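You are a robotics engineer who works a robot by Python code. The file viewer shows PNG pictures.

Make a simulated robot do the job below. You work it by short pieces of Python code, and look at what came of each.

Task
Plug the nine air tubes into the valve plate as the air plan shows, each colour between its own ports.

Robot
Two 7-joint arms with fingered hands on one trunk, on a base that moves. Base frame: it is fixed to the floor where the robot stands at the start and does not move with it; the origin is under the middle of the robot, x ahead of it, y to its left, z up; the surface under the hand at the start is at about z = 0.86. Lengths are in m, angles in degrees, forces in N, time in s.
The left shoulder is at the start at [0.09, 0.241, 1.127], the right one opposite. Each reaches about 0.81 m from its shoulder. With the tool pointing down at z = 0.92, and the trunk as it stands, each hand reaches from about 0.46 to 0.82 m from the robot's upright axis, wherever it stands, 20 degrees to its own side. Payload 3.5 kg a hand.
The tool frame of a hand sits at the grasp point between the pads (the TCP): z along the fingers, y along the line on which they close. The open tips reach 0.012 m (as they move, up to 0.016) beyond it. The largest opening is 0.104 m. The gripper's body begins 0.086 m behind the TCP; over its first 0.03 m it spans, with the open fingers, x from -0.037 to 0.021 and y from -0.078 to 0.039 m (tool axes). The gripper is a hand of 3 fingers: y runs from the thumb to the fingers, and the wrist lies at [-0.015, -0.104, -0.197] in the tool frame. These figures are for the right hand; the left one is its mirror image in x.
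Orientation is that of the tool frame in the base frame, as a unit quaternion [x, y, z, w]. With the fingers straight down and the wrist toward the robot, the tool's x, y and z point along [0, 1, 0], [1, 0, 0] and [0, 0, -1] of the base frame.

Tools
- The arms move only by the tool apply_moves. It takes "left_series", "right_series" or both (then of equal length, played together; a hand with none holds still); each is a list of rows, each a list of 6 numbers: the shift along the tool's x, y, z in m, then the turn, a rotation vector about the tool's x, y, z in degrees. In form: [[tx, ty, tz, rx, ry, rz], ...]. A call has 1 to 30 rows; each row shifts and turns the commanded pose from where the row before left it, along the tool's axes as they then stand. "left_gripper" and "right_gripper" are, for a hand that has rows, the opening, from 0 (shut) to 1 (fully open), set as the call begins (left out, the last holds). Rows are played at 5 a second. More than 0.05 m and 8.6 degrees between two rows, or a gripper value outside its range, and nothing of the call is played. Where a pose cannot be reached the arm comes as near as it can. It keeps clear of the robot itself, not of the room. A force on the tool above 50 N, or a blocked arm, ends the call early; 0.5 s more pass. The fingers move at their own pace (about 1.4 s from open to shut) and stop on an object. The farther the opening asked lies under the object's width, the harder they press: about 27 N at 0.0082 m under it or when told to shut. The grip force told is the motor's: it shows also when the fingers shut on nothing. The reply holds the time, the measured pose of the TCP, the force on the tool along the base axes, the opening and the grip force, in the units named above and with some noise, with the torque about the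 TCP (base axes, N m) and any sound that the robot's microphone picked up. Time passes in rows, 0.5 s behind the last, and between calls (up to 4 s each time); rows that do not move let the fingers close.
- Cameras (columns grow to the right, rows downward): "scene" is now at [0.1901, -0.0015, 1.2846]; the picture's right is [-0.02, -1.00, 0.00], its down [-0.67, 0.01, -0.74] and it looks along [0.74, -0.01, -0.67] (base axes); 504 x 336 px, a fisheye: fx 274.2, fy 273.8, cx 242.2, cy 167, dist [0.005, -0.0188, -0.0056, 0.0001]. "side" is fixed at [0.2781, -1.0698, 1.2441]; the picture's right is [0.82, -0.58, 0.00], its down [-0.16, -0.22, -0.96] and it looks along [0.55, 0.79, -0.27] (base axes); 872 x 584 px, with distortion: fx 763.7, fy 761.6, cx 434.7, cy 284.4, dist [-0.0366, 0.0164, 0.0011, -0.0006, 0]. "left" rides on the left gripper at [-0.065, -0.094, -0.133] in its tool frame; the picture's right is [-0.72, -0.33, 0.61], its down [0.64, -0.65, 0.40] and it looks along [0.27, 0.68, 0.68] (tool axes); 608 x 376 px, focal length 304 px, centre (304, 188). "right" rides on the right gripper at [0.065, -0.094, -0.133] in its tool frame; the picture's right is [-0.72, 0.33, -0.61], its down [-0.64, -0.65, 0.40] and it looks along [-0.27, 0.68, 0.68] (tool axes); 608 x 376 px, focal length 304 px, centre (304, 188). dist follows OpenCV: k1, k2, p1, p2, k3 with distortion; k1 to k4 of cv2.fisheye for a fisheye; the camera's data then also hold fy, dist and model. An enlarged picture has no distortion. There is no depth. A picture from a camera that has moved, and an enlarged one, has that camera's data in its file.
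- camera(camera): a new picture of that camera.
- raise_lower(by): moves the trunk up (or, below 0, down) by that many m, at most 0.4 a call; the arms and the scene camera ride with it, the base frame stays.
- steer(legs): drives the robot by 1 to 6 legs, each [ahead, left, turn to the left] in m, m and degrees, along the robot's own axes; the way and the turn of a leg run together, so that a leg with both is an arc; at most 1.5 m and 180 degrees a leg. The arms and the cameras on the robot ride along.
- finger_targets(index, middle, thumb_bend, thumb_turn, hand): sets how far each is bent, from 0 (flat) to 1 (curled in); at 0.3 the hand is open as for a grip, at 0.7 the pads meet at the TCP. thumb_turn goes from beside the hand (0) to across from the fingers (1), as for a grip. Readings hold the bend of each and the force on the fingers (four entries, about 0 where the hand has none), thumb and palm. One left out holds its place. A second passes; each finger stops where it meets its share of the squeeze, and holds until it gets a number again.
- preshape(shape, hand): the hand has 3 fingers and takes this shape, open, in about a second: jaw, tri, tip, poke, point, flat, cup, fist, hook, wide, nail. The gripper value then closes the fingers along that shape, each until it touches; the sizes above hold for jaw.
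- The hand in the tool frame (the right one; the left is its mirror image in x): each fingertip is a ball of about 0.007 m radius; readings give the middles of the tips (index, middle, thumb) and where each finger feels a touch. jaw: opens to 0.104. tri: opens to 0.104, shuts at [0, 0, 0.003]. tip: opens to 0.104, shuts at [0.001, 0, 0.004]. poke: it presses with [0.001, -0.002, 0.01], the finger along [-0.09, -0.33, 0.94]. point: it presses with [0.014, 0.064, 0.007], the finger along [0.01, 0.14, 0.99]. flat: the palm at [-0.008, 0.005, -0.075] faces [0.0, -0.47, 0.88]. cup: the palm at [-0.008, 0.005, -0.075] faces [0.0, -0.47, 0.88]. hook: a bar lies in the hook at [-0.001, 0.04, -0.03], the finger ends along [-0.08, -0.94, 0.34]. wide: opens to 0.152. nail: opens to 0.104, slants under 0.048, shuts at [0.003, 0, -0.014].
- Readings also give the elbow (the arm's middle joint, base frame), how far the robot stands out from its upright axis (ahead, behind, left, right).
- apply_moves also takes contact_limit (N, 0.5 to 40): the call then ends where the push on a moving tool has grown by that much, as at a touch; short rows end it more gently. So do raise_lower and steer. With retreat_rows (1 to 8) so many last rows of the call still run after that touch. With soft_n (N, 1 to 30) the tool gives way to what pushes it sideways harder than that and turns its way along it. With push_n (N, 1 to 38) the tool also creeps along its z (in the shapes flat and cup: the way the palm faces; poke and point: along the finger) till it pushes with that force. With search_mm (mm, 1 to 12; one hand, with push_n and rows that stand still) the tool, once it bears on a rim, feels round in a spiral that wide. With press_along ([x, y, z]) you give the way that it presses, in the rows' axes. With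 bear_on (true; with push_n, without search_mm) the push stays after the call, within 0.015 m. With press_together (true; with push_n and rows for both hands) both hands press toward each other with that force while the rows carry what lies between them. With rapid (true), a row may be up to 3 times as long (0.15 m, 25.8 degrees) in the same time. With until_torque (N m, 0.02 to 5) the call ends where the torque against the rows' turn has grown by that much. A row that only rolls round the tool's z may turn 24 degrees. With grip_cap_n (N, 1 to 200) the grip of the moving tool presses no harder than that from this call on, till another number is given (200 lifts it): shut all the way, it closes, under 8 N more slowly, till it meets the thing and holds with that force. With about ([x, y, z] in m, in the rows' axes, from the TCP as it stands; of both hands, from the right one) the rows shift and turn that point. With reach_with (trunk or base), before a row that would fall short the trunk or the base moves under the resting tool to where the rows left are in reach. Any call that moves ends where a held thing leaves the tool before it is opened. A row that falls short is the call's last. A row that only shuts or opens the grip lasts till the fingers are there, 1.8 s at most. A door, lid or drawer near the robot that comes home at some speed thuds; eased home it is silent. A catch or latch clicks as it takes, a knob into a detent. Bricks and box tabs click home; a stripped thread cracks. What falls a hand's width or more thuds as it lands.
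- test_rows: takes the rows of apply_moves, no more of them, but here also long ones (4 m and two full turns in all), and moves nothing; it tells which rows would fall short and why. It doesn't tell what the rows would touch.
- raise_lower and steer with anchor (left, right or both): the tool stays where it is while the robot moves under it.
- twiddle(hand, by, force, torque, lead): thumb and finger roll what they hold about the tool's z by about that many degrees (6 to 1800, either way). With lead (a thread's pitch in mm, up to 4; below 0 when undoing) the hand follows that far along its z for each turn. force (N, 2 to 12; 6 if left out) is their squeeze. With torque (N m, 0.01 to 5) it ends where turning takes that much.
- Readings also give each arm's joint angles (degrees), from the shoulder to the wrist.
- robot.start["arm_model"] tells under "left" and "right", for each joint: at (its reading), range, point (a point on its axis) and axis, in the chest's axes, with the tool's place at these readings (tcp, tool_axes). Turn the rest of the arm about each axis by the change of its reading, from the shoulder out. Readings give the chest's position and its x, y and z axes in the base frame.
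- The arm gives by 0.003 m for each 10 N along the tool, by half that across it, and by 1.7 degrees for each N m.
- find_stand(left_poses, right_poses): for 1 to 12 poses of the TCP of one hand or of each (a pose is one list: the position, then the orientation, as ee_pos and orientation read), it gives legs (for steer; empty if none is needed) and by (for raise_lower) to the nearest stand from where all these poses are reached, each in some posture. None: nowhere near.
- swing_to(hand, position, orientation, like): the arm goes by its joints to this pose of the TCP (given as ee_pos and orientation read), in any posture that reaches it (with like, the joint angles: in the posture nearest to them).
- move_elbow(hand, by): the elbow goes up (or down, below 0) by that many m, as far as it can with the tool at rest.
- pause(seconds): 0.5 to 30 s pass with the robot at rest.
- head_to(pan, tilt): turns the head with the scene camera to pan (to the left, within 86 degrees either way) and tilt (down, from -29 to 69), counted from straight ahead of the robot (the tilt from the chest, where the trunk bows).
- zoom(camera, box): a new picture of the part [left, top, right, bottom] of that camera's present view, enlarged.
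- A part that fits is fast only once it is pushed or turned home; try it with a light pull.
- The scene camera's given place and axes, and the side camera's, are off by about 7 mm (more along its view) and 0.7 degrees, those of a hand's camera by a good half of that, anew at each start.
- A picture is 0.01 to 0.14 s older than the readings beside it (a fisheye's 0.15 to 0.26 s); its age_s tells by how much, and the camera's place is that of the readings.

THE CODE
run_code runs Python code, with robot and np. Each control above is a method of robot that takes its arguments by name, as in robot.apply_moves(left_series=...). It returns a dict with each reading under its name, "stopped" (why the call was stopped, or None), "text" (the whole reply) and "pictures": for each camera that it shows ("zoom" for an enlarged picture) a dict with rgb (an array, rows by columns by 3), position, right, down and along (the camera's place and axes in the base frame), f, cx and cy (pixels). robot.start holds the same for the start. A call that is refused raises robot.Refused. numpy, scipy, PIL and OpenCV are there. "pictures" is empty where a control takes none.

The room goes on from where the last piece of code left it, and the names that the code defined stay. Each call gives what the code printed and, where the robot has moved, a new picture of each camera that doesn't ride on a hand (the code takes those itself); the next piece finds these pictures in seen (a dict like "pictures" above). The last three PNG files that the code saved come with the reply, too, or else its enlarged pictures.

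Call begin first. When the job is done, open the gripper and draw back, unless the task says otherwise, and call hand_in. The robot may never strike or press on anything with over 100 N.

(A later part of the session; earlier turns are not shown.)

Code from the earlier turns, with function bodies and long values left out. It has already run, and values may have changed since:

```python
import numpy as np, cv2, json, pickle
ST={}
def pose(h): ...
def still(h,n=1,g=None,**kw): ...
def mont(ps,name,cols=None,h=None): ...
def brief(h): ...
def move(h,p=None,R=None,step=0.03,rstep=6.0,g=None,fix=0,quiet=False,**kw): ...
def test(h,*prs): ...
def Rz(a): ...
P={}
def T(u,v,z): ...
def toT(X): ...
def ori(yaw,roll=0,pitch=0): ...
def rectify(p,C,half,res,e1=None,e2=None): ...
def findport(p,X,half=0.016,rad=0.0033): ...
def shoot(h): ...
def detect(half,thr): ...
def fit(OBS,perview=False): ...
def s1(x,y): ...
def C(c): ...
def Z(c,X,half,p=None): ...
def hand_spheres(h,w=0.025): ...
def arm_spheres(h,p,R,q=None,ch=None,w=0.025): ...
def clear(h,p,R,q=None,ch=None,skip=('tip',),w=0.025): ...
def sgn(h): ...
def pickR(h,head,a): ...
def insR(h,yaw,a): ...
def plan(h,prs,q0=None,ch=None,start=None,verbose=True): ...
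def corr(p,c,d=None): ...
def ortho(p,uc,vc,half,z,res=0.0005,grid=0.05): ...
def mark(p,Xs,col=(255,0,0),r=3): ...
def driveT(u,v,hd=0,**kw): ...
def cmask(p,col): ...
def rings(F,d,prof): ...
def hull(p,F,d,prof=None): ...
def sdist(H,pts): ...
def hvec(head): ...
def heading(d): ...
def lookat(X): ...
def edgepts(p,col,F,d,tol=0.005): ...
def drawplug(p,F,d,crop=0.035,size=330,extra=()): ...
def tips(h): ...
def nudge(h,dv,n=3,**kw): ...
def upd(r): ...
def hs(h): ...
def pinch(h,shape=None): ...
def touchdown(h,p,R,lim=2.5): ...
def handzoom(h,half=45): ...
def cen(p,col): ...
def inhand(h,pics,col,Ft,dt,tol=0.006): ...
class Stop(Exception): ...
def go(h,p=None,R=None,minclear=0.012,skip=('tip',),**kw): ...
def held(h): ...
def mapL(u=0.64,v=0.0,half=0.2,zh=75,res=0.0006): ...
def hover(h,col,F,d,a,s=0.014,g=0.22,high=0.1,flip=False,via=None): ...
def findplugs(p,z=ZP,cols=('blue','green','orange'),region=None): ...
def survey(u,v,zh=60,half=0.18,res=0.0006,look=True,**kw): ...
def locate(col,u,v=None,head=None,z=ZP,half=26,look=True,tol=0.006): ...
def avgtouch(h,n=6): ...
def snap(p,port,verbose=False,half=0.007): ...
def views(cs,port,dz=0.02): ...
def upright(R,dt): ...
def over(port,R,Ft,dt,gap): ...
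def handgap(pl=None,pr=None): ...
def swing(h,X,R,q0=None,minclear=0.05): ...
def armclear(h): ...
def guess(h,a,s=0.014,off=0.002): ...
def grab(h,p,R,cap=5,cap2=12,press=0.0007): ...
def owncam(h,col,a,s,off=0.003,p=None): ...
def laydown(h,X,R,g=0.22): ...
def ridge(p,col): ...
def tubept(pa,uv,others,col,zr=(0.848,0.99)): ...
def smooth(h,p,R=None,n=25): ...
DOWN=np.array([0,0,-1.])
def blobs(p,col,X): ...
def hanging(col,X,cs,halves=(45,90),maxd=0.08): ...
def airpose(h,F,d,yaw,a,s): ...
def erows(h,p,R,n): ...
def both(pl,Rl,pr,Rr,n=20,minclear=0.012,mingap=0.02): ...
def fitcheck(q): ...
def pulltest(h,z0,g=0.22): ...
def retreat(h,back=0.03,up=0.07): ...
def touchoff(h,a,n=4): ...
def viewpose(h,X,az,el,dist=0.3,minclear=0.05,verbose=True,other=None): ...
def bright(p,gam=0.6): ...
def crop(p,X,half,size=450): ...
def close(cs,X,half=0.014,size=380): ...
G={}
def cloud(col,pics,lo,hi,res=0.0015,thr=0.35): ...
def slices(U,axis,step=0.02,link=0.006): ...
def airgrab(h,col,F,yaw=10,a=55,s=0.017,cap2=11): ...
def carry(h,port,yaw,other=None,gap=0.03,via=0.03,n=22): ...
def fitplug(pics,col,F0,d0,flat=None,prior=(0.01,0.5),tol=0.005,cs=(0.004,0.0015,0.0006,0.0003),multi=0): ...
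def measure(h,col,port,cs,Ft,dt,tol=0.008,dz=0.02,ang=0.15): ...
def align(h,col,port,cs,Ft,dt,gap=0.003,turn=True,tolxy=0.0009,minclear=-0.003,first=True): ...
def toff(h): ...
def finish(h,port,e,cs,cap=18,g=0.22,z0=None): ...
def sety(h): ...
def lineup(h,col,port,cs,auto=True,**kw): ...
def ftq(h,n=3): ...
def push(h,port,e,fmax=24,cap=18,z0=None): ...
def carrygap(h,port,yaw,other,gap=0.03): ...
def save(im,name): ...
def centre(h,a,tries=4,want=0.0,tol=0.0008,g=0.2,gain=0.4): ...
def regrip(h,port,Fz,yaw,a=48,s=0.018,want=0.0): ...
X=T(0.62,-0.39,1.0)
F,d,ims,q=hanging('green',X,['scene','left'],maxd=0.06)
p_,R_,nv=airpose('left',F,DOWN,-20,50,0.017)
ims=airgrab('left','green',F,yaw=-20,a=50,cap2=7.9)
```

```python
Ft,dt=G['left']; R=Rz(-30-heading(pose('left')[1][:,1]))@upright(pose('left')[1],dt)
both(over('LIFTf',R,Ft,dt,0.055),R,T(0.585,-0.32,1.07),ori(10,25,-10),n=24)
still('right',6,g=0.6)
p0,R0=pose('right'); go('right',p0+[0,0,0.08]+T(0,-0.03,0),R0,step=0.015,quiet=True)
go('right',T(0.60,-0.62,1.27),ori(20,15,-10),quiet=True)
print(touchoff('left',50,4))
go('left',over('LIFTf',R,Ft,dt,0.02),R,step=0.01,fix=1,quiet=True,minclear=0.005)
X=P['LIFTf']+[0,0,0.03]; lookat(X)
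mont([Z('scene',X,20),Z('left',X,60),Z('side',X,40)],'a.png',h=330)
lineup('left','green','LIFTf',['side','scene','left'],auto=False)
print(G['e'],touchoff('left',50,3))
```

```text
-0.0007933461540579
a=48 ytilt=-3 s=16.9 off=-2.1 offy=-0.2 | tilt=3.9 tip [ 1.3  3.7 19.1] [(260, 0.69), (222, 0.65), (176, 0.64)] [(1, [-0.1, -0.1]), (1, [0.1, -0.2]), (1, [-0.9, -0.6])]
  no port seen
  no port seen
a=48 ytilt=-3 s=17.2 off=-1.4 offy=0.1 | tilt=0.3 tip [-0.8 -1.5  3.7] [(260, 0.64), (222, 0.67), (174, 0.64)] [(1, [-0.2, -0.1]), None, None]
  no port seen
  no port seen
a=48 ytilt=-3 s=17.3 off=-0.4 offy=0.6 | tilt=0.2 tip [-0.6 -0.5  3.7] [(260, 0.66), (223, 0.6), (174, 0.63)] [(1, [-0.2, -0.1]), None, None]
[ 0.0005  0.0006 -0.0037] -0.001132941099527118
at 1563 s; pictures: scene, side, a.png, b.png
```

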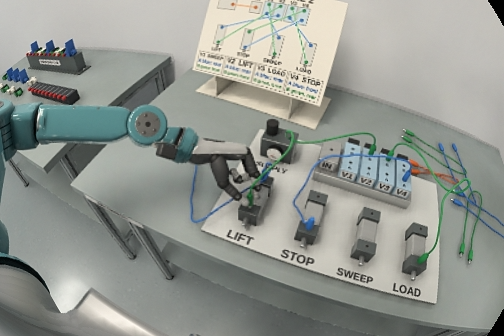

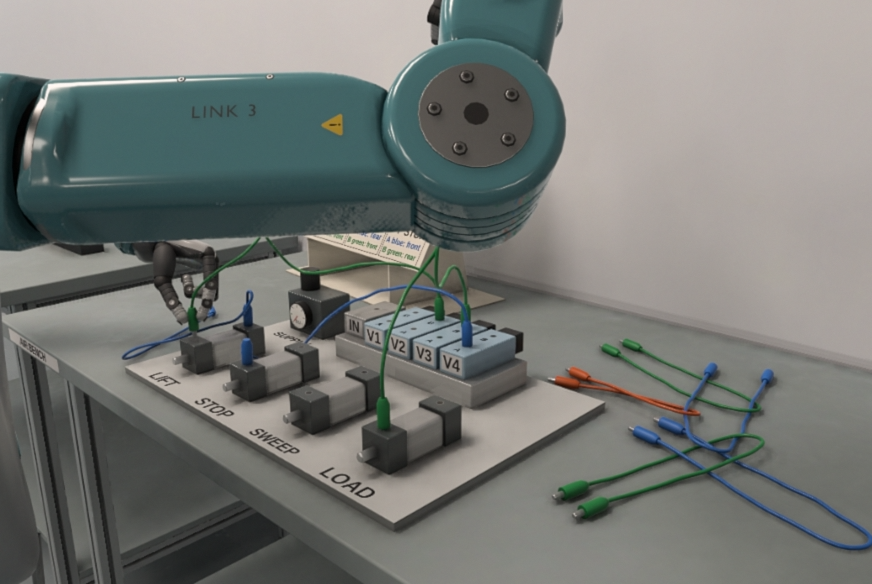

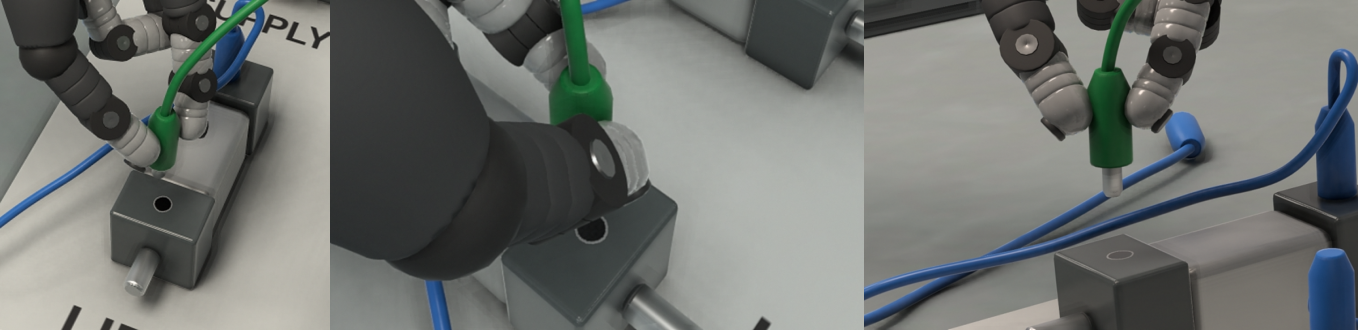

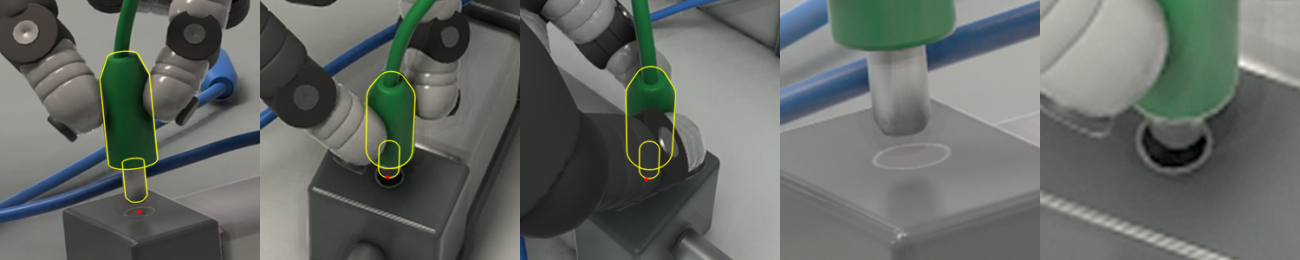

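```python
mont(finish('left','LIFTf',G['e'],['side','scene']),'a.png')
```

```text
push 0.5:-0.2(0.3,-0.4)[-3] 2.4:1.2(0.3,-0.5)[-2] 2.6:2.1(0.1,-0.3)[-2] 3.4:2.2(0.1,-0.2)[-2] 3.8:2.6(0.3,-0.6)[-3] 5.0:3.4(-0.1,-0.0)[-3] 5.8:4.5(-0.0,-0.2)[-2] 5.8:5.3(-0.2,-0.4)[-4] firm 7.4:6.9(-1.3,0.4)[-3] 7.5:7.5(-1.4,0.6)[-3] 8.0:7.6(-0.8,0.0)[-2] 7.6:8.5(-0.4,0.0)[-4] 7.8:9.5(-0.6,0.2)[-2] 9.6:10.9(-0.6,-0.3)[-3] 12.3:9.4(0.0,-0.1)[-2] 13.0:8.8(0.1,-0.8)[-4] SNAP
pull 12.7:6.1 11.9:1.8 11.7:1.3 11.7:0.8 11.8:0.1 10.9:0.1 10.4:0.1 5.4:0.1 3.5:-0.0 NOT HOLDING
t=1594.0 w=0.0 ff=18.2 F=[-3.3, -2.5, 1.0] ffs=[0.0, 0.1, 0.0] tips=[-0.0023, -0.0005, 0.0016],[-0.0001, -0.0063, 0.0023] touch=None
Traceback (most recent call last):
  File "code141", line 1, in <module>
    mont(finish('left','LIFTf',G['e'],['side','scene']),'a.png')
         ~~~~~~^^^^^^^^^^^^^^^^^^^^^^^^^^^^^^^^^^^^^^^^
Stop: pull test open
at 1594 s; pictures: scene, side, a.png
```

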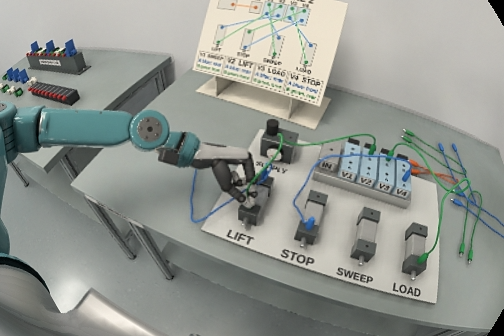

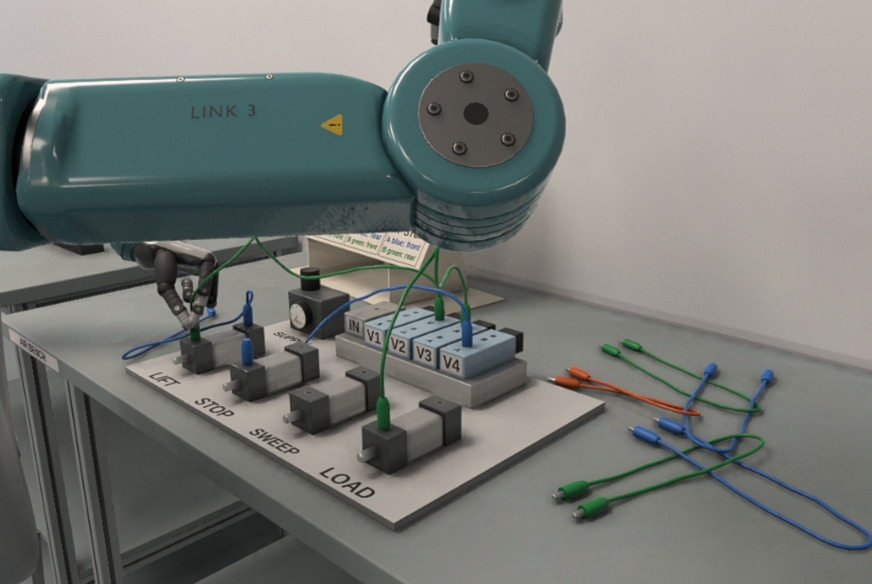

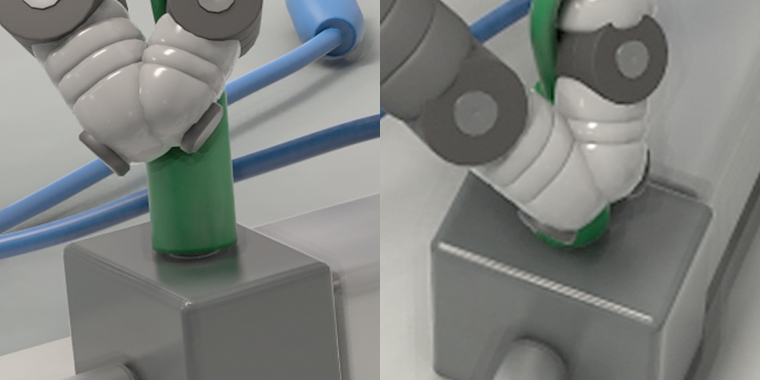

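```python
still('left',5,g=0.26); retreat('left')
z0=regrip('left','LIFTf',0.0005,-30)
still('left',4,g=0.0,grip_cap_n=14); still('left',3)
ok=pulltest('left',z0)
if ok: retreat('left')
mont(close(['side','scene'],P['LIFTf']+[0,0,0.012],0.03,300),'a.png')
```

```text
touch off -3.7; touch off -3.0; touch off 1.5; touch off 1.8; touch off -1.4; t=1646.3 w=0.0085 ff=3.8 F=[1.1, 0.9, -0.2] ffs=[4.3, 0.0, 3.6] tips=[-0.0015, 0.0111, 0.0041],[-0.0002, -0.0135, 0.0025] touch=[[-0.0002, 0.0058, 0.004], None, [-0.0002, -0.0069, 0.0029]]
pull 10.8:2.1 10.8:2.9 11.1:4.8 11.3:6.5 10.8:3.5 10.5:1.1 11.1:-1.1 10.6:-4.1 HOLDS
at 1663 s; pictures: scene, side, a.png
```

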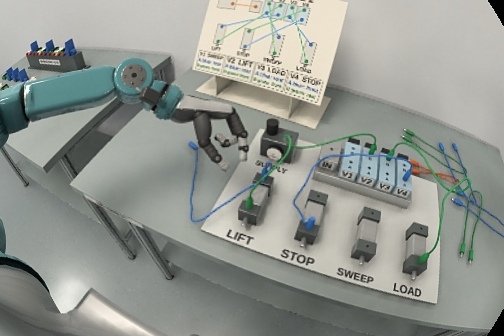

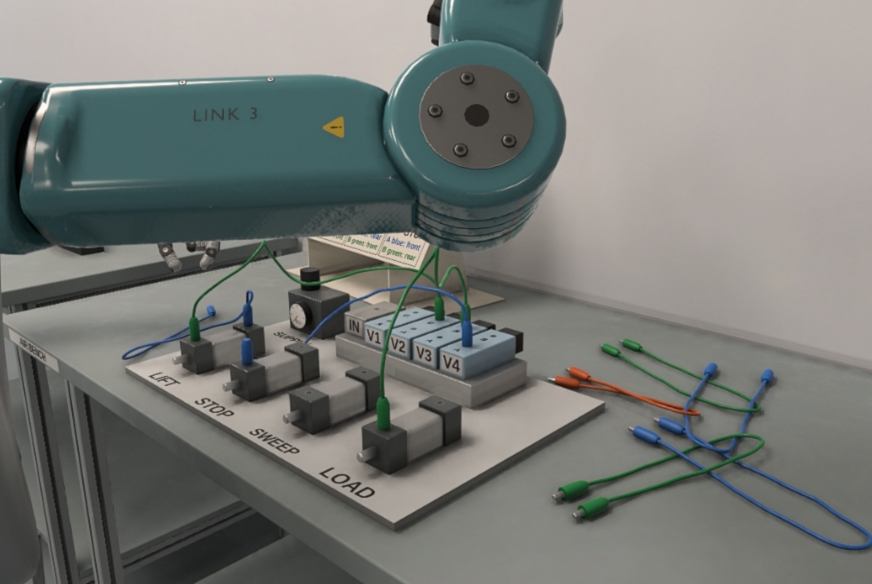

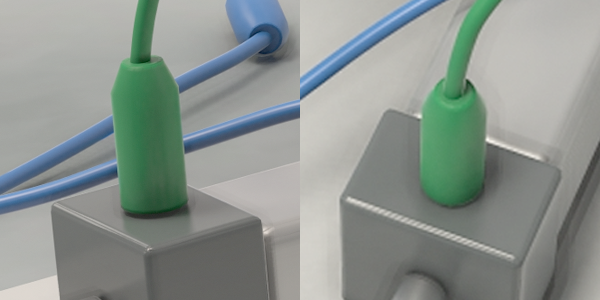

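```python
go('left',T(0.55,-0.02,1.12),ori(-30,-25,-10),quiet=True)
Xc=T(0.53,-0.10,0.86); lookat(Xc)
p1=Z('scene',Xc,60); p2=Z('side',Xc,75)
U=cloud('blue',[p1,p2],(0.44,-0.20,0.846),(0.66,0.0,0.92),res=0.001); slices(U,0,0.01)
mont([ortho(p1,0.54,-0.11,0.13,0.856,0.0005),p2],'a.png',h=520)
```

```text
0.470 -0.141 0.871(17)
0.480 -0.121 0.863(10) ; 0.480 -0.152 0.872(5) ; 0.480 -0.159 0.883(4)
0.490 -0.163 0.881(11) ; 0.490 -0.115 0.856(3) ; 0.490 -0.117 0.866(3)
0.500 -0.169 0.885(6) ; 0.500 -0.110 0.865(3) ; 0.500 -0.110 0.856(3)
0.510 -0.177 0.890(8) ; 0.510 -0.103 0.858(10)
0.520 -0.185 0.894(13) ; 0.520 -0.096 0.856(9)
0.530 -0.092 0.855(8) ; 0.530 -0.197 0.906(5) ; 0.530 -0.190 0.894(4)
0.540 -0.088 0.855(5)
0.550 -0.084 0.854(4)
0.560 -0.079 0.853(6)
0.570 -0.074 0.852(9)
0.580 -0.070 0.851(11)
0.590 -0.068 0.856(4) ; 0.590 -0.065 0.847(2)
0.600 -0.062 0.846(1) ; 0.600 -0.064 0.857(4)
0.610 -0.200 0.846(1)
0.630 -0.049 0.858(3)
0.640 -0.044 0.858(3)
0.650 -0.040 0.867(19)
0.660 -0.029 0.864(17)
at 1666 s; pictures: scene, side, a.png
```

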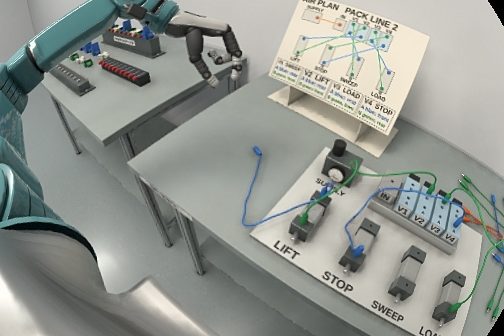

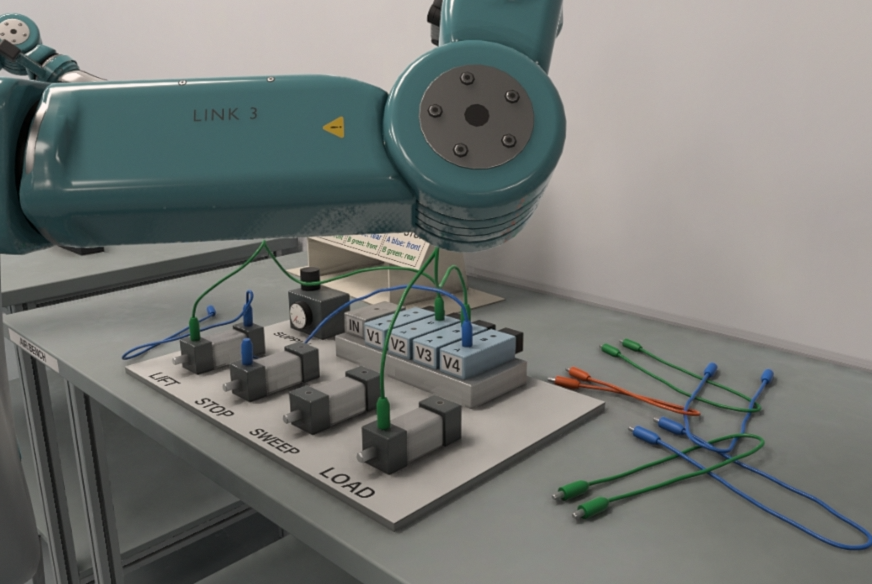

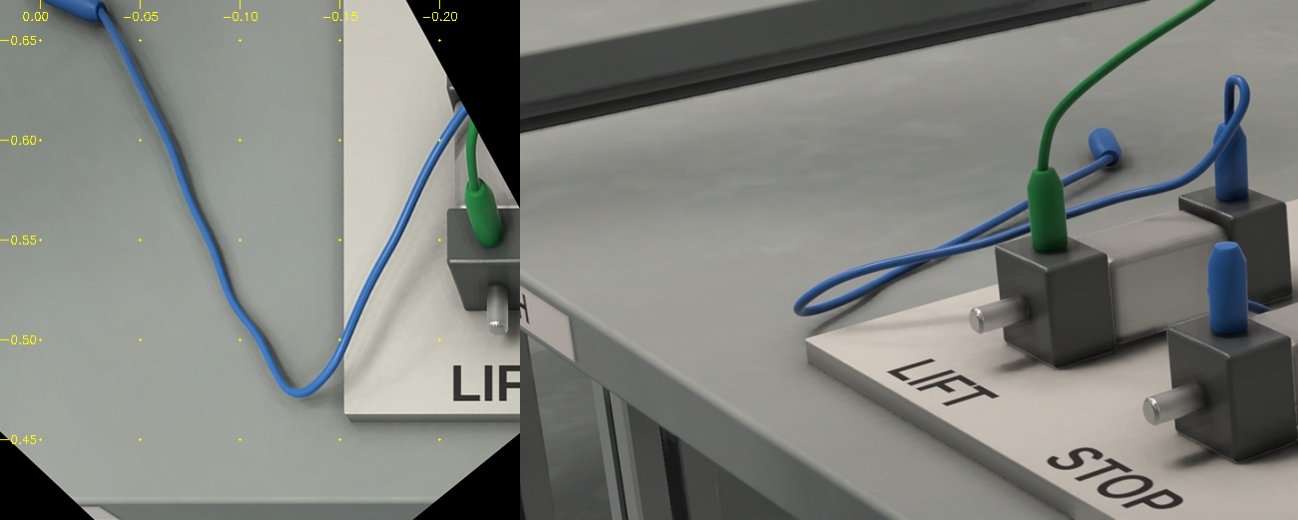

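```python
open('lib31.py','w').write('''
def scoop(h,X,yaw,roll=0,pitch=0,g=0.17,high=0.15,look=True):
    "stand the nails over a tube at X"
    if ST[h+'_shape']!='nail': upd(robot.preshape(shape='nail',hand=h))
    R=ori(yaw,roll,pitch); p=X-R@pinch(h); t=test(h,(p+[0,0,high],R),(p,R)).split('\\n')[0]
    print(t[:80],clear(h,p,R,skip=('tip','fing','thumb')),handgap(**{'pr' if h=='right' else 'pl':(p,R)}))
    if 'every row' not in t: raise Stop('reach')
    go(h,p+[0,0,high],R,g=g,quiet=True); go(h,p+[0,0,0.025],R,fix=1,quiet=True); print(brief(h)); lookat(X)
    return p,R
def scoop2(h,p,R,lift=0.025):
    X=p+R@pinch(h); q=p.copy(); q[2]+=0.8565-X[2]
    touchdown(h,q,R); nudge(h,[0,0,-0.0005],2)
    im=[Z('scene',X,12),handzoom(h,60)]
    still(h,10,g=0.0,grip_cap_n=5); print(hs(h))
    p0,R0=pose(h); move(h,p0+[0,0,lift],R0,step=0.004,quiet=True); still(h,3,g=0.0,grip_cap_n=10)
    return im+[Z('scene',X+[0,0,lift],20),handzoom(h,60)]
''')
exec(open('lib31.py').read())
X=T(0.507,-0.104,0.855)
p,R=scoop('left',X,-58)
mont([mark(Z('scene',X+[0,0,0.01],22),[X],r=2),mark(Z('left',X+[0,0,0.01],60),[X],r=3)],'a.png',h=400)
```

```text
every row is in reach (0.0125, 'mid', 'table') 0.574
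left p=[ 0.5209 -0.0081  0.8665] z=[ 0.  0. -1.] y=[ 0.68 -0.74  0.  ] F=[-0.9, 0.0, 0.0] w=0.0176 ff=0.0 q=[78.3, 74.8, -96.1, 116.6, 88.1, -35.2, -22.7]
at 1672 s; pictures: scene, side, a.png
```

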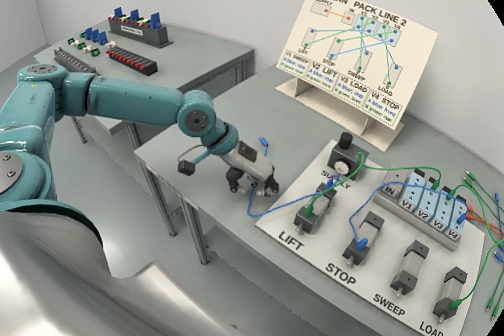

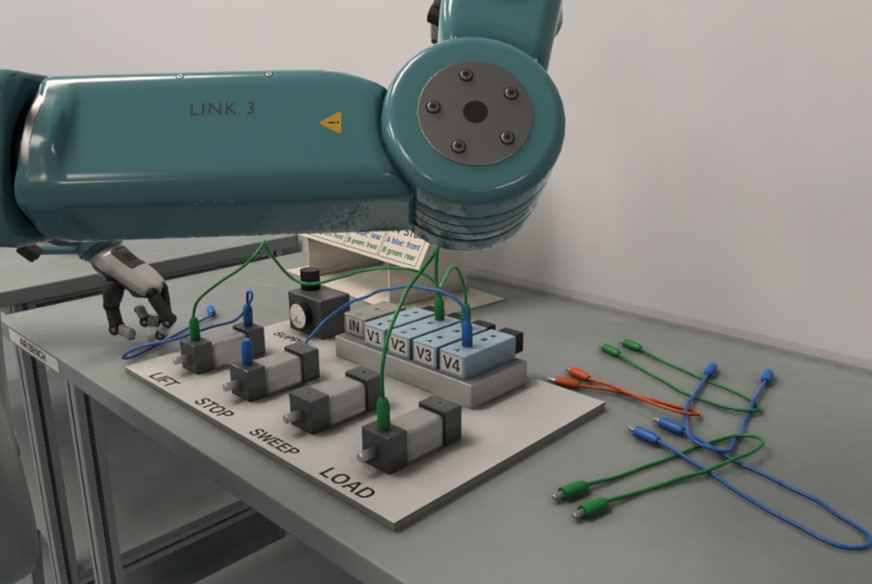

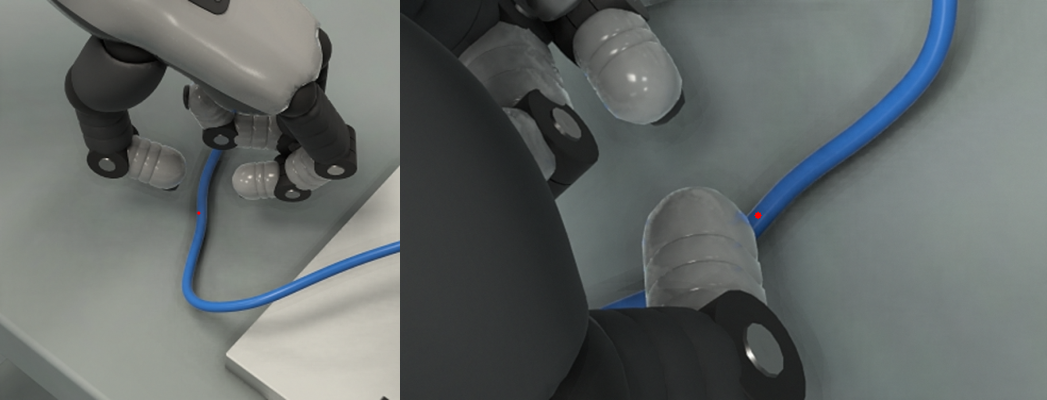

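```python
mont(scoop2('left',p+T(0,-0.001,0),R),'a.png',h=300)
```

```text
down True [0.8567 0.8573]
t=1679.6 w=0.0001 ff=5.1 F=[0.08, -0.23, 3.28] ffs=[3.0, 0.1, 0.7] tips=[-0.0036, 0.004, -0.0129],[-0.0015, -0.0084, -0.0139] touch=[[-0.0068, 0.0077, -0.0056], None, [0.0015, -0.0038, -0.0051]]
at 1682 s; pictures: scene, side, a.png
```

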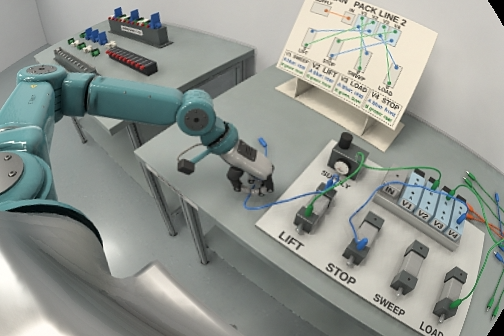

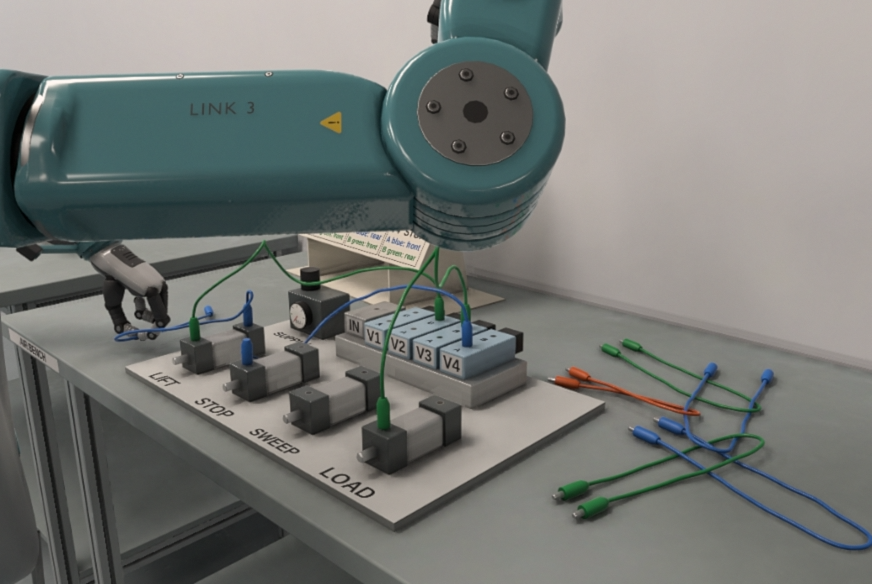

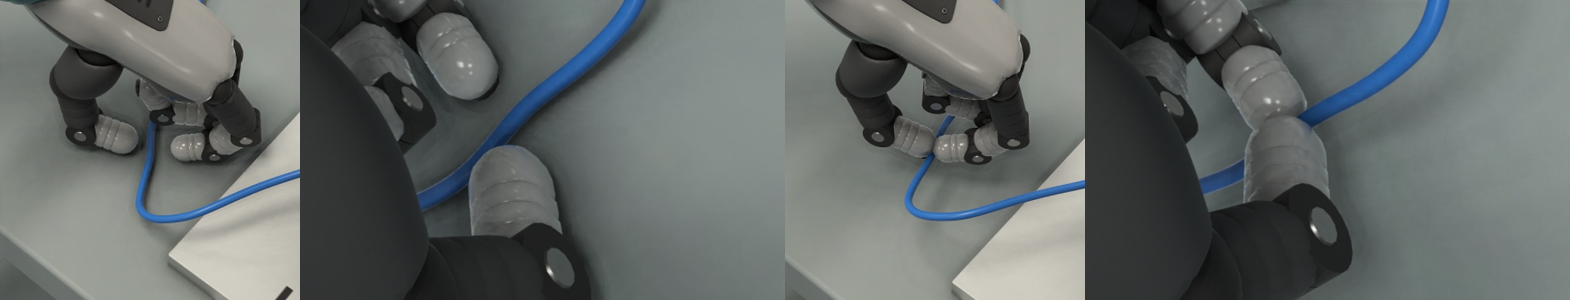

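```python
top=P['LIFTr']+[0,0,0.03]
W=[(T(0.55,-0.12,1.02),ori(-65,0,0)),(T(0.52,-0.16,1.135),ori(-85,0,0)),(T(0.47,-0.23,1.135),ori(-105,0,0)),(T(0.485,-0.33,1.125),ori(-110,-5,0)),(T(0.545,-0.385,1.125),ori(-100,-10,0))]
print([round(float(np.linalg.norm(w[0]+[0,0,0.009]-top)),3) for w in W]); print(test('left',*W).split('\n')[0])
for w in W[:3]:
    smooth('left',*w,n=18); print(brief('left'))
upd(robot.pause(seconds=2)); lookat(T(0.52,-0.25,1.0))
mont([C('scene'),Z('side',T(0.52,-0.25,0.97),110)],'a.png',h=450)
```

```text
[0.159, 0.24, 0.251, 0.254, 0.26]
every row is in reach
left p=[ 0.5624 -0.0176  1.0195] z=[-0.01 -0.   -1.  ] y=[ 0.59 -0.81 -0.  ] F=[-0.3, 0.0, -0.1] w=0.0001 ff=10.0 q=[96.2, 69.6, -84.7, 112.1, 106.6, -60.1, -26.0]
left p=[ 0.5408 -0.0597  1.1355] z=[ 0.  0. -1.] y=[ 0.26 -0.96 -0.  ] F=[-0.1, -0.2, -0.1] w=0.0001 ff=10.0 q=[105.2, 60.5, -75.0, 106.6, 122.1, -79.6, -35.6]
left p=[ 0.5044 -0.1378  1.1345] z=[-0.01  0.   -1.  ] y=[-0.07 -1.   -0.  ] F=[-0.3, 0.1, -1.3] w=0.0001 ff=10.1 q=[104.9, 51.1, -73.9, 112.2, 127.1, -79.9, -39.3]
at 1697 s; pictures: scene, side, a.png
```

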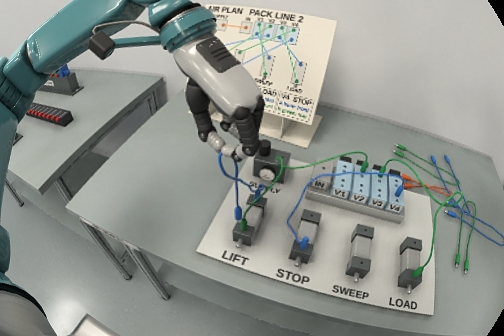

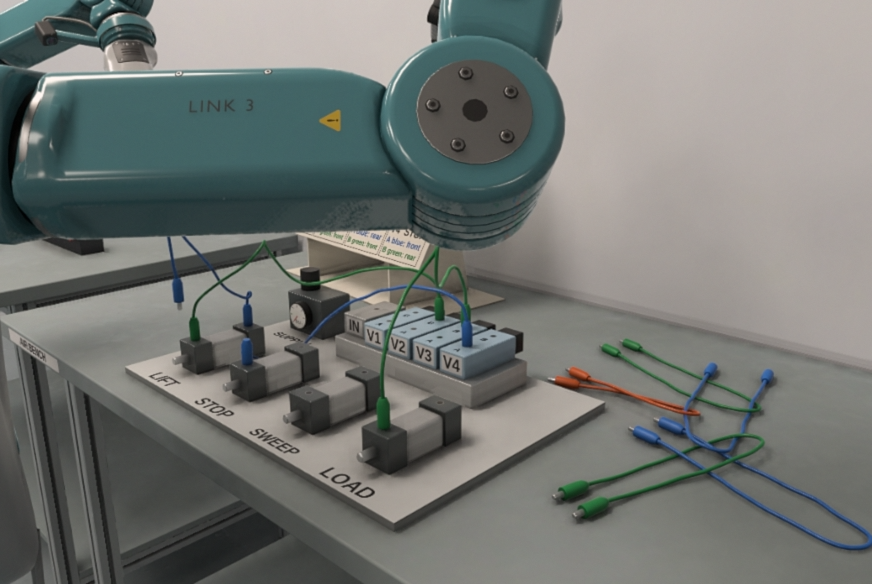

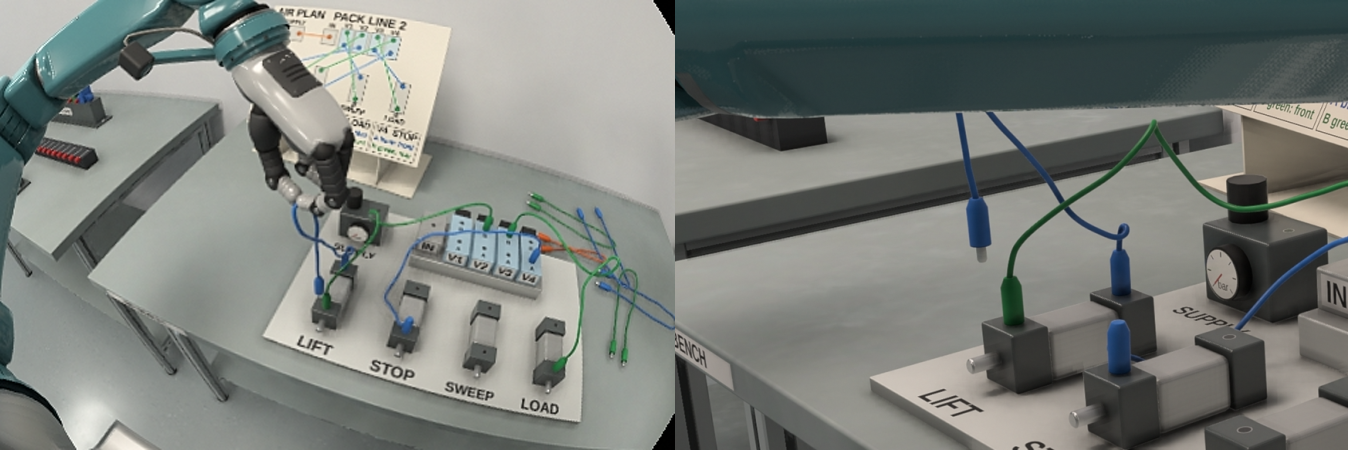

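```python
smooth('left',T(0.48,-0.32,1.125),ori(-110,-5,0),n=16); print(brief('left'))
smooth('left',T(0.50,-0.365,1.115),ori(-105,-10,0),n=12); print(brief('left'))
smooth('left',T(0.545,-0.385,1.12),ori(-100,-10,0),n=12); print(brief('left'))
upd(robot.preshape(shape='tip',hand='right'))
go('right',T(0.56,-0.55,1.05),insR('right',25,50),g=0.33,quiet=True)
upd(robot.pause(seconds=10))
X=T(0.57,-0.40,0.945); lookat(X)
mont([Z('scene',X+[0,0,0.04],70),C('right')],'a.png',h=450)
F,d,ims,q=hanging('blue',X,['scene','right'],maxd=0.05)
mont(ims,'b.png')
```

```text
left p=[ 0.5317 -0.2259  1.1254] z=[-0.08  0.01 -1.  ] y=[-0.16 -0.99 -0.  ] F=[-0.2, 0.8, -0.4] w=0.0001 ff=10.2 q=[105.5, 32.3, -77.4, 101.3, 126.2, -78.2, -36.9]
left p=[ 0.558  -0.2648  1.1169] z=[-0.18  0.01 -0.98] y=[-0.08 -1.    0.  ] F=[0.7, 0.0, 0.9] w=0.0001 ff=10.2 q=[104.3, 23.0, -79.3, 90.6, 125.5, -77.9, -33.1]
left p=[ 0.6089 -0.2771  1.1165] z=[-0.18 -0.   -0.98] y=[ 0.01 -1.   -0.  ] F=[-0.4, 0.8, -0.4] w=0.0001 ff=10.1 q=[104.6, 16.5, -80.5, 76.9, 124.2, -78.9, -35.1]
Traceback (most recent call last):
  File "code147", line 9, in <module>
    F,d,ims,q=hanging('blue',X,['scene','right'],maxd=0.05)
              ~~~~~~~^^^^^^^^^^^^^^^^^^^^^^^^^^^^^^^^^^^^^^
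Stop: no hanging plug found
at 1721 s; pictures: scene, side, a.png
```

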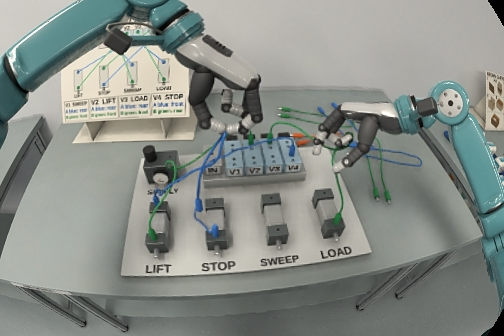

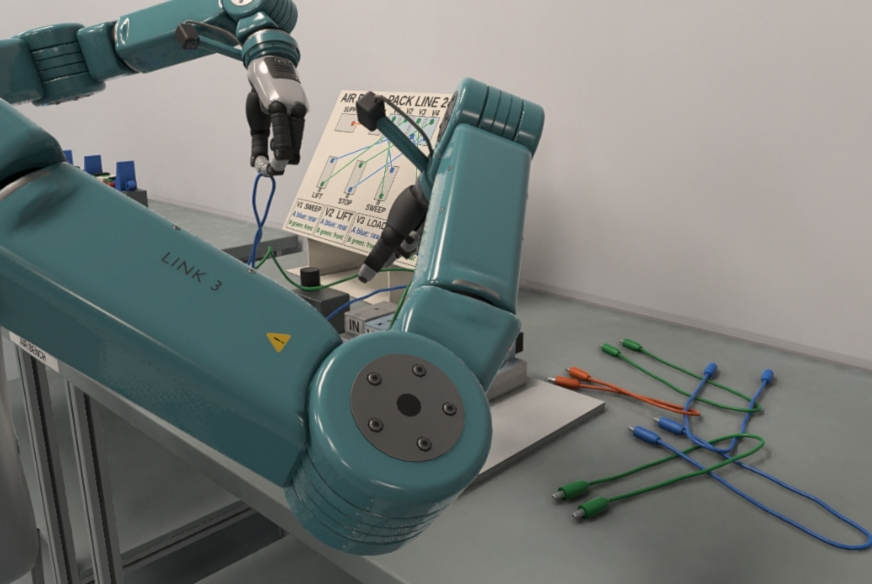

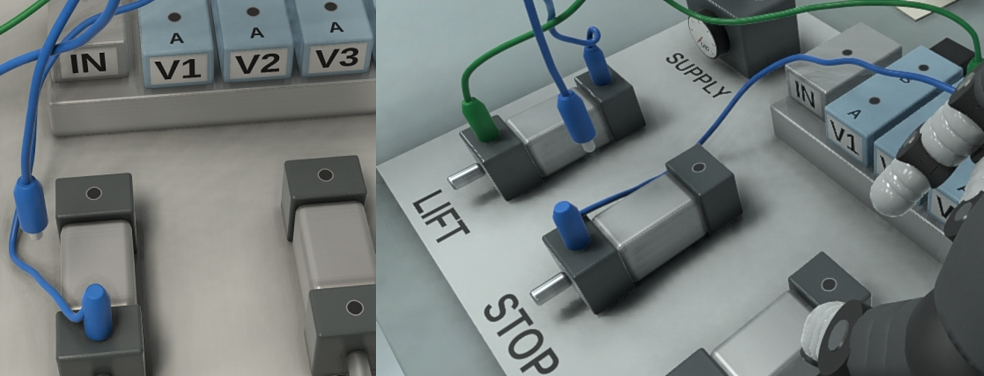

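```python
Xc=T(0.55,-0.33,1.04)
p1=Z('scene',Xc,60); p2=Z('side',Xc+[0,0,0.03],70); p3=C('right'); p4=C('left')
mont([p1,p2,p3,p4],'a.png',h=420,cols=2)
U=cloud('blue',[p1,p3],(0.48,-0.42,0.94),(0.63,-0.22,1.14),res=0.002,thr=0.2); slices(U,2,0.02)
print()
U=cloud('blue',[p1,p2],(0.48,-0.42,1.0),(0.63,-0.22,1.14),res=0.0015,thr=0.2); slices(U,2,0.015)
```

```text
0.556 -0.323 0.940(0) ; 0.602 -0.243 0.940(0) ; 0.571 -0.249 0.940(0) ; 0.574 -0.240 0.940(0)
0.555 -0.328 0.960(0) ; 0.598 -0.265 0.960(0) ; 0.573 -0.246 0.960(0) ; 0.583 -0.255 0.960(0)
0.570 -0.261 0.980(0) ; 0.573 -0.251 0.980(0) ; 0.574 -0.330 0.980(0) ; 0.553 -0.330 0.980(0)
0.567 -0.280 1.000(0) ; 0.575 -0.288 1.000(0) ; 0.553 -0.332 1.000(0) ; 0.573 -0.333 1.000(0)
0.553 -0.336 1.020(0) ; 0.569 -0.310 1.020(0) ; 0.563 -0.302 1.020(0)
0.560 -0.326 1.040(0) ; 0.553 -0.341 1.040(0) ; 0.560 -0.345 1.040(0)
0.553 -0.353 1.060(0)
0.541 -0.364 1.080(0) ; 0.541 -0.353 1.080(0) ; 0.560 -0.361 1.080(0) ; 0.550 -0.383 1.080(0) ; 0.555 -0.373 1.080(0)
0.544 -0.415 1.100(0) ; 0.558 -0.376 1.100(0) ; 0.537 -0.361 1.100(0) ; 0.532 -0.388 1.100(0) ; 0.535 -0.375 1.100(0)
0.538 -0.377 1.120(0)

0.575 -0.296 1.005(2)
0.550 -0.336 1.020(2) ; 0.569 -0.311 1.020(2)
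0.564 -0.325 1.035(2) ; 0.554 -0.339 1.035(2)
0.556 -0.345 1.050(2)
0.553 -0.355 1.065(2)
0.559 -0.361 1.080(2) ; 0.549 -0.374 1.080(2) ; 0.542 -0.366 1.080(2) ; 0.548 -0.355 1.080(2)
0.555 -0.374 1.095(2) ; 0.541 -0.393 1.095(2) ; 0.543 -0.362 1.095(2) ; 0.534 -0.375 1.095(2)
0.532 -0.415 1.110(2) ; 0.557 -0.381 1.110(2) ; 0.524 -0.392 1.110(2) ; 0.538 -0.373 1.110(2)
0.515 -0.412 1.125(2) ; 0.538 -0.381 1.125(2)
at 1721 s; pictures: a.png
```

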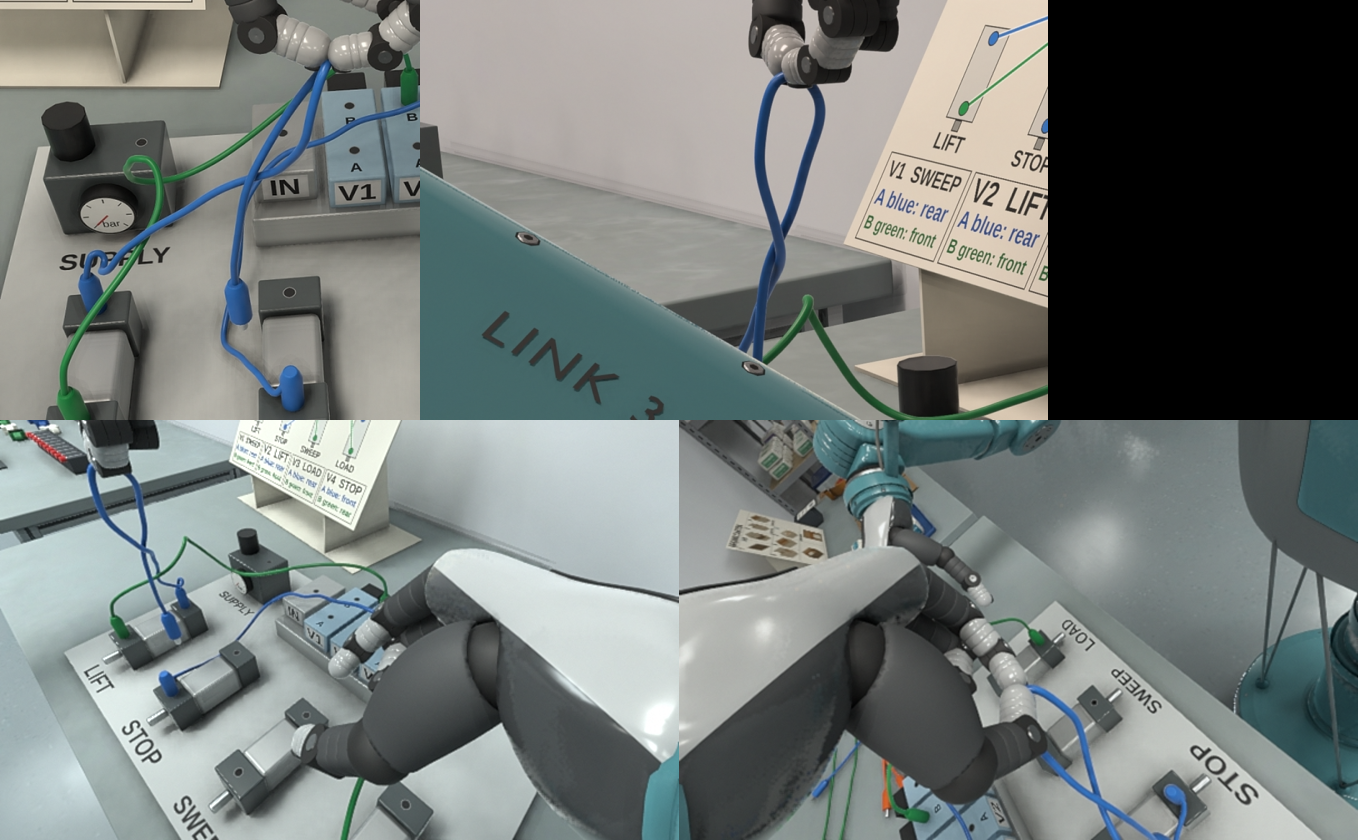

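```python
smooth('left',T(0.555,-0.34,1.135),ori(-50,-15,0),n=16); print(brief('left'))
smooth('left',T(0.56,-0.335,1.135),ori(5,-20,0),n=16); print(brief('left'))
upd(robot.pause(seconds=10))
Xc=T(0.55,-0.31,1.03); lookat(Xc)
p1=Z('scene',Xc,70); p2=Z('side',Xc+[0,0,0.03],70); p3=C('right')
mont([p1,p2,p3],'a.png',h=420)
```

```text
left p=[ 0.6082 -0.2314  1.1355] z=[-0.16 -0.2  -0.97] y=[ 0.77 -0.64 -0.  ] F=[0.0, 0.2, 0.3] w=0.0001 ff=9.9 q=[116.4, 36.3, -91.1, 104.0, 108.2, -56.7, 22.7]
left p=[ 0.6132 -0.2242  1.136 ] z=[ 0.09 -0.33 -0.94] y=[ 0.96  0.28 -0.01] F=[0.2, 0.1, 0.0] w=0.0001 ff=9.7 q=[130.9, 32.5, -102.4, 121.2, 77.2, -66.4, 106.8]
at 1740 s; pictures: scene, side, a.png
```

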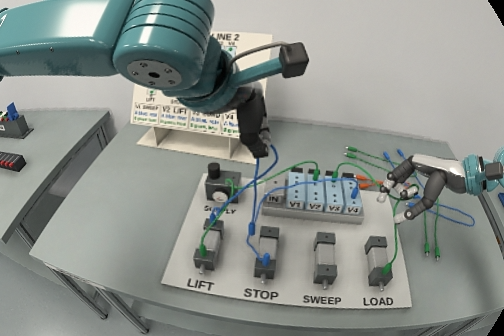

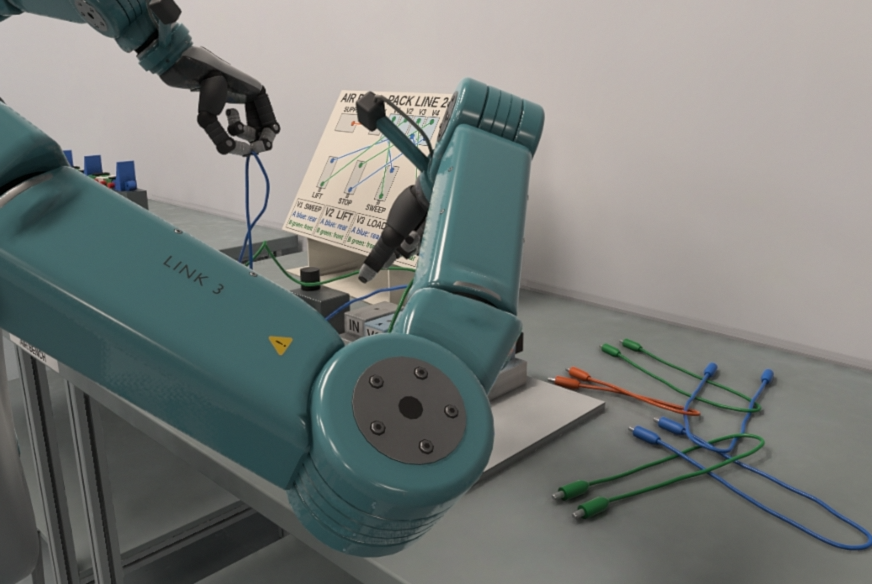

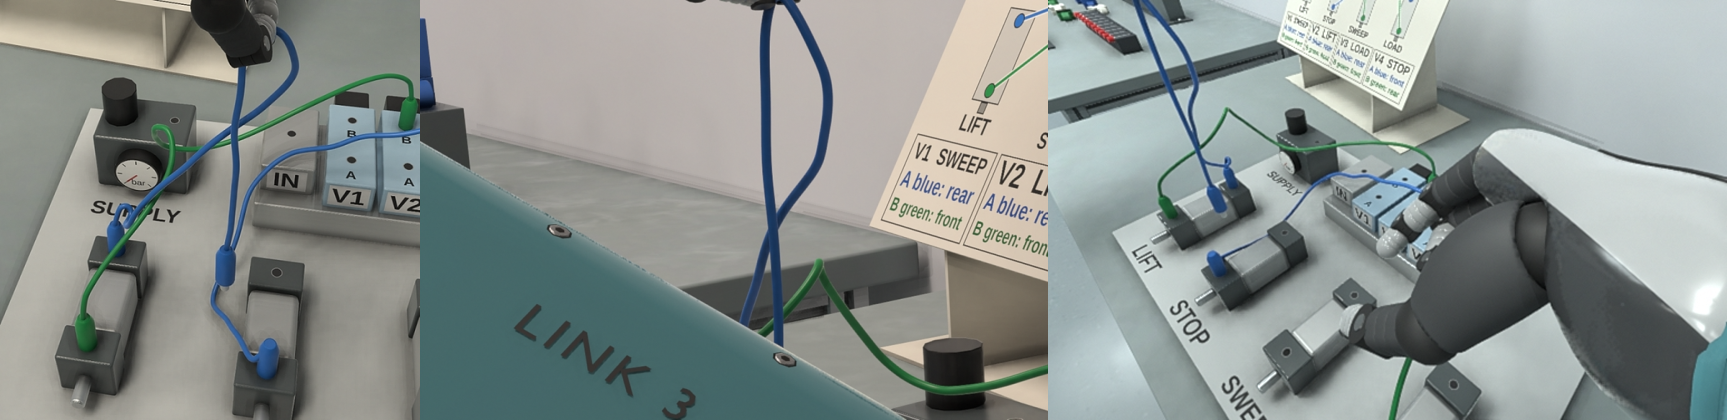

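```python
X=T(0.556,-0.32,0.96); lookat(X)
F,d,ims,q=hanging('blue',X,['scene','right'],maxd=0.04)
for yaw in (15,30,45):
    p_,R_,nv=airpose('right',F,DOWN,yaw,50,0.017); print(yaw,handgap(pr=(p_,R_)),clear('right',p_,R_),test('right',(p_,R_)).split('\n')[0][:40])
mont(ims,'b.png')
```

```text
hanging [ 0.5564 -0.3205  0.9473] [-0.03  0.   -1.  ] [(192, 0.81), (125, 0.94)]
15 0.061 (0.0693, 'thumb', 'cyl1') every row is in reach
30 0.061 (0.0693, 'thumb', 'cyl1') every row is in reach
45 0.063 (0.0693, 'thumb', 'cyl1') every row is in reach
at 1743 s; pictures: scene, side, b.png
```

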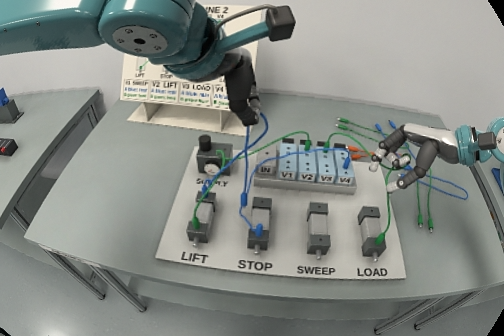

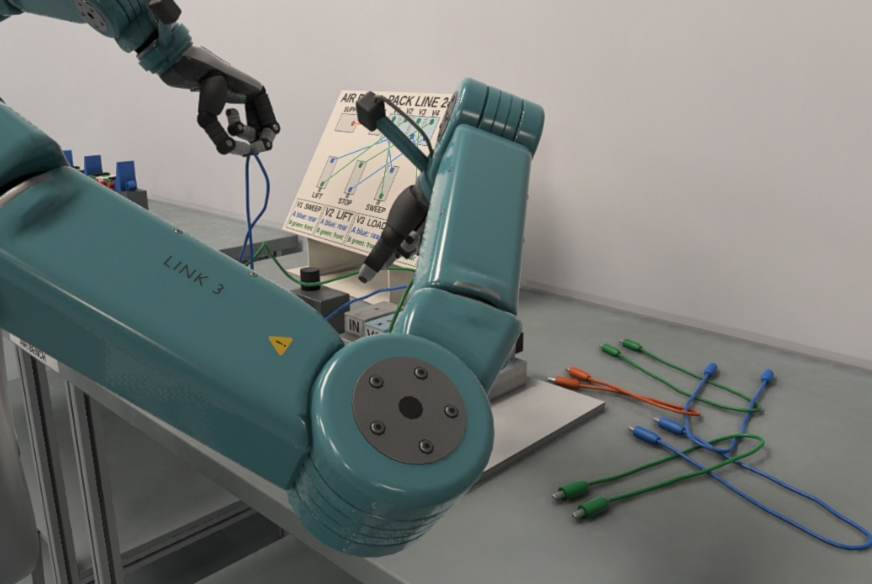

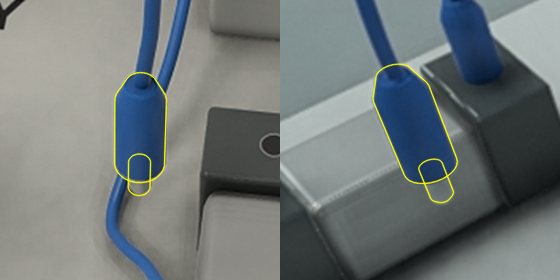

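```python
ims=airgrab('right','blue',F,yaw=20,a=50,cap2=7.9)
print([round(touchoff('right',50,4)*1000,1) for i in range(3)])
mont(ims,'a.png',h=300); sety('right')
for o in [(T(0.65,-0.36,1.09),ori(-10,-30,0)),(T(0.66,-0.35,1.08),ori(-25,-35,0))]:
    print(carrygap('right','V2A',20,o,0.0),carrygap('right','V2A',20,o,0.08),test('left',o).split('\n')[0][:60],np.linalg.norm(o[0]-top))
```

```text
air off 0.4 [(260, 0.78)]
touch off 0.4; t=1755.0 w=0.0032 ff=8.0 F=[-0.05, 0.05, 0.31] ffs=[8.8, 0.1, 8.8] tips=[0.001, 0.0088, 0.0054],[0.0007, -0.0138, 0.0043] touch=[[0.0014, 0.0041, 0.0047], None, [0.0013, -0.0075, 0.0037]]
[-0.5, 0.3, 0.3]
(0.135, 0.166) (0.095, 0.116) every row is in reach 0.20900705798871716
(0.134, 0.161) (0.093, 0.116) every row is in reach 0.1980493406966455
at 1759 s; pictures: scene, side, a.png
```

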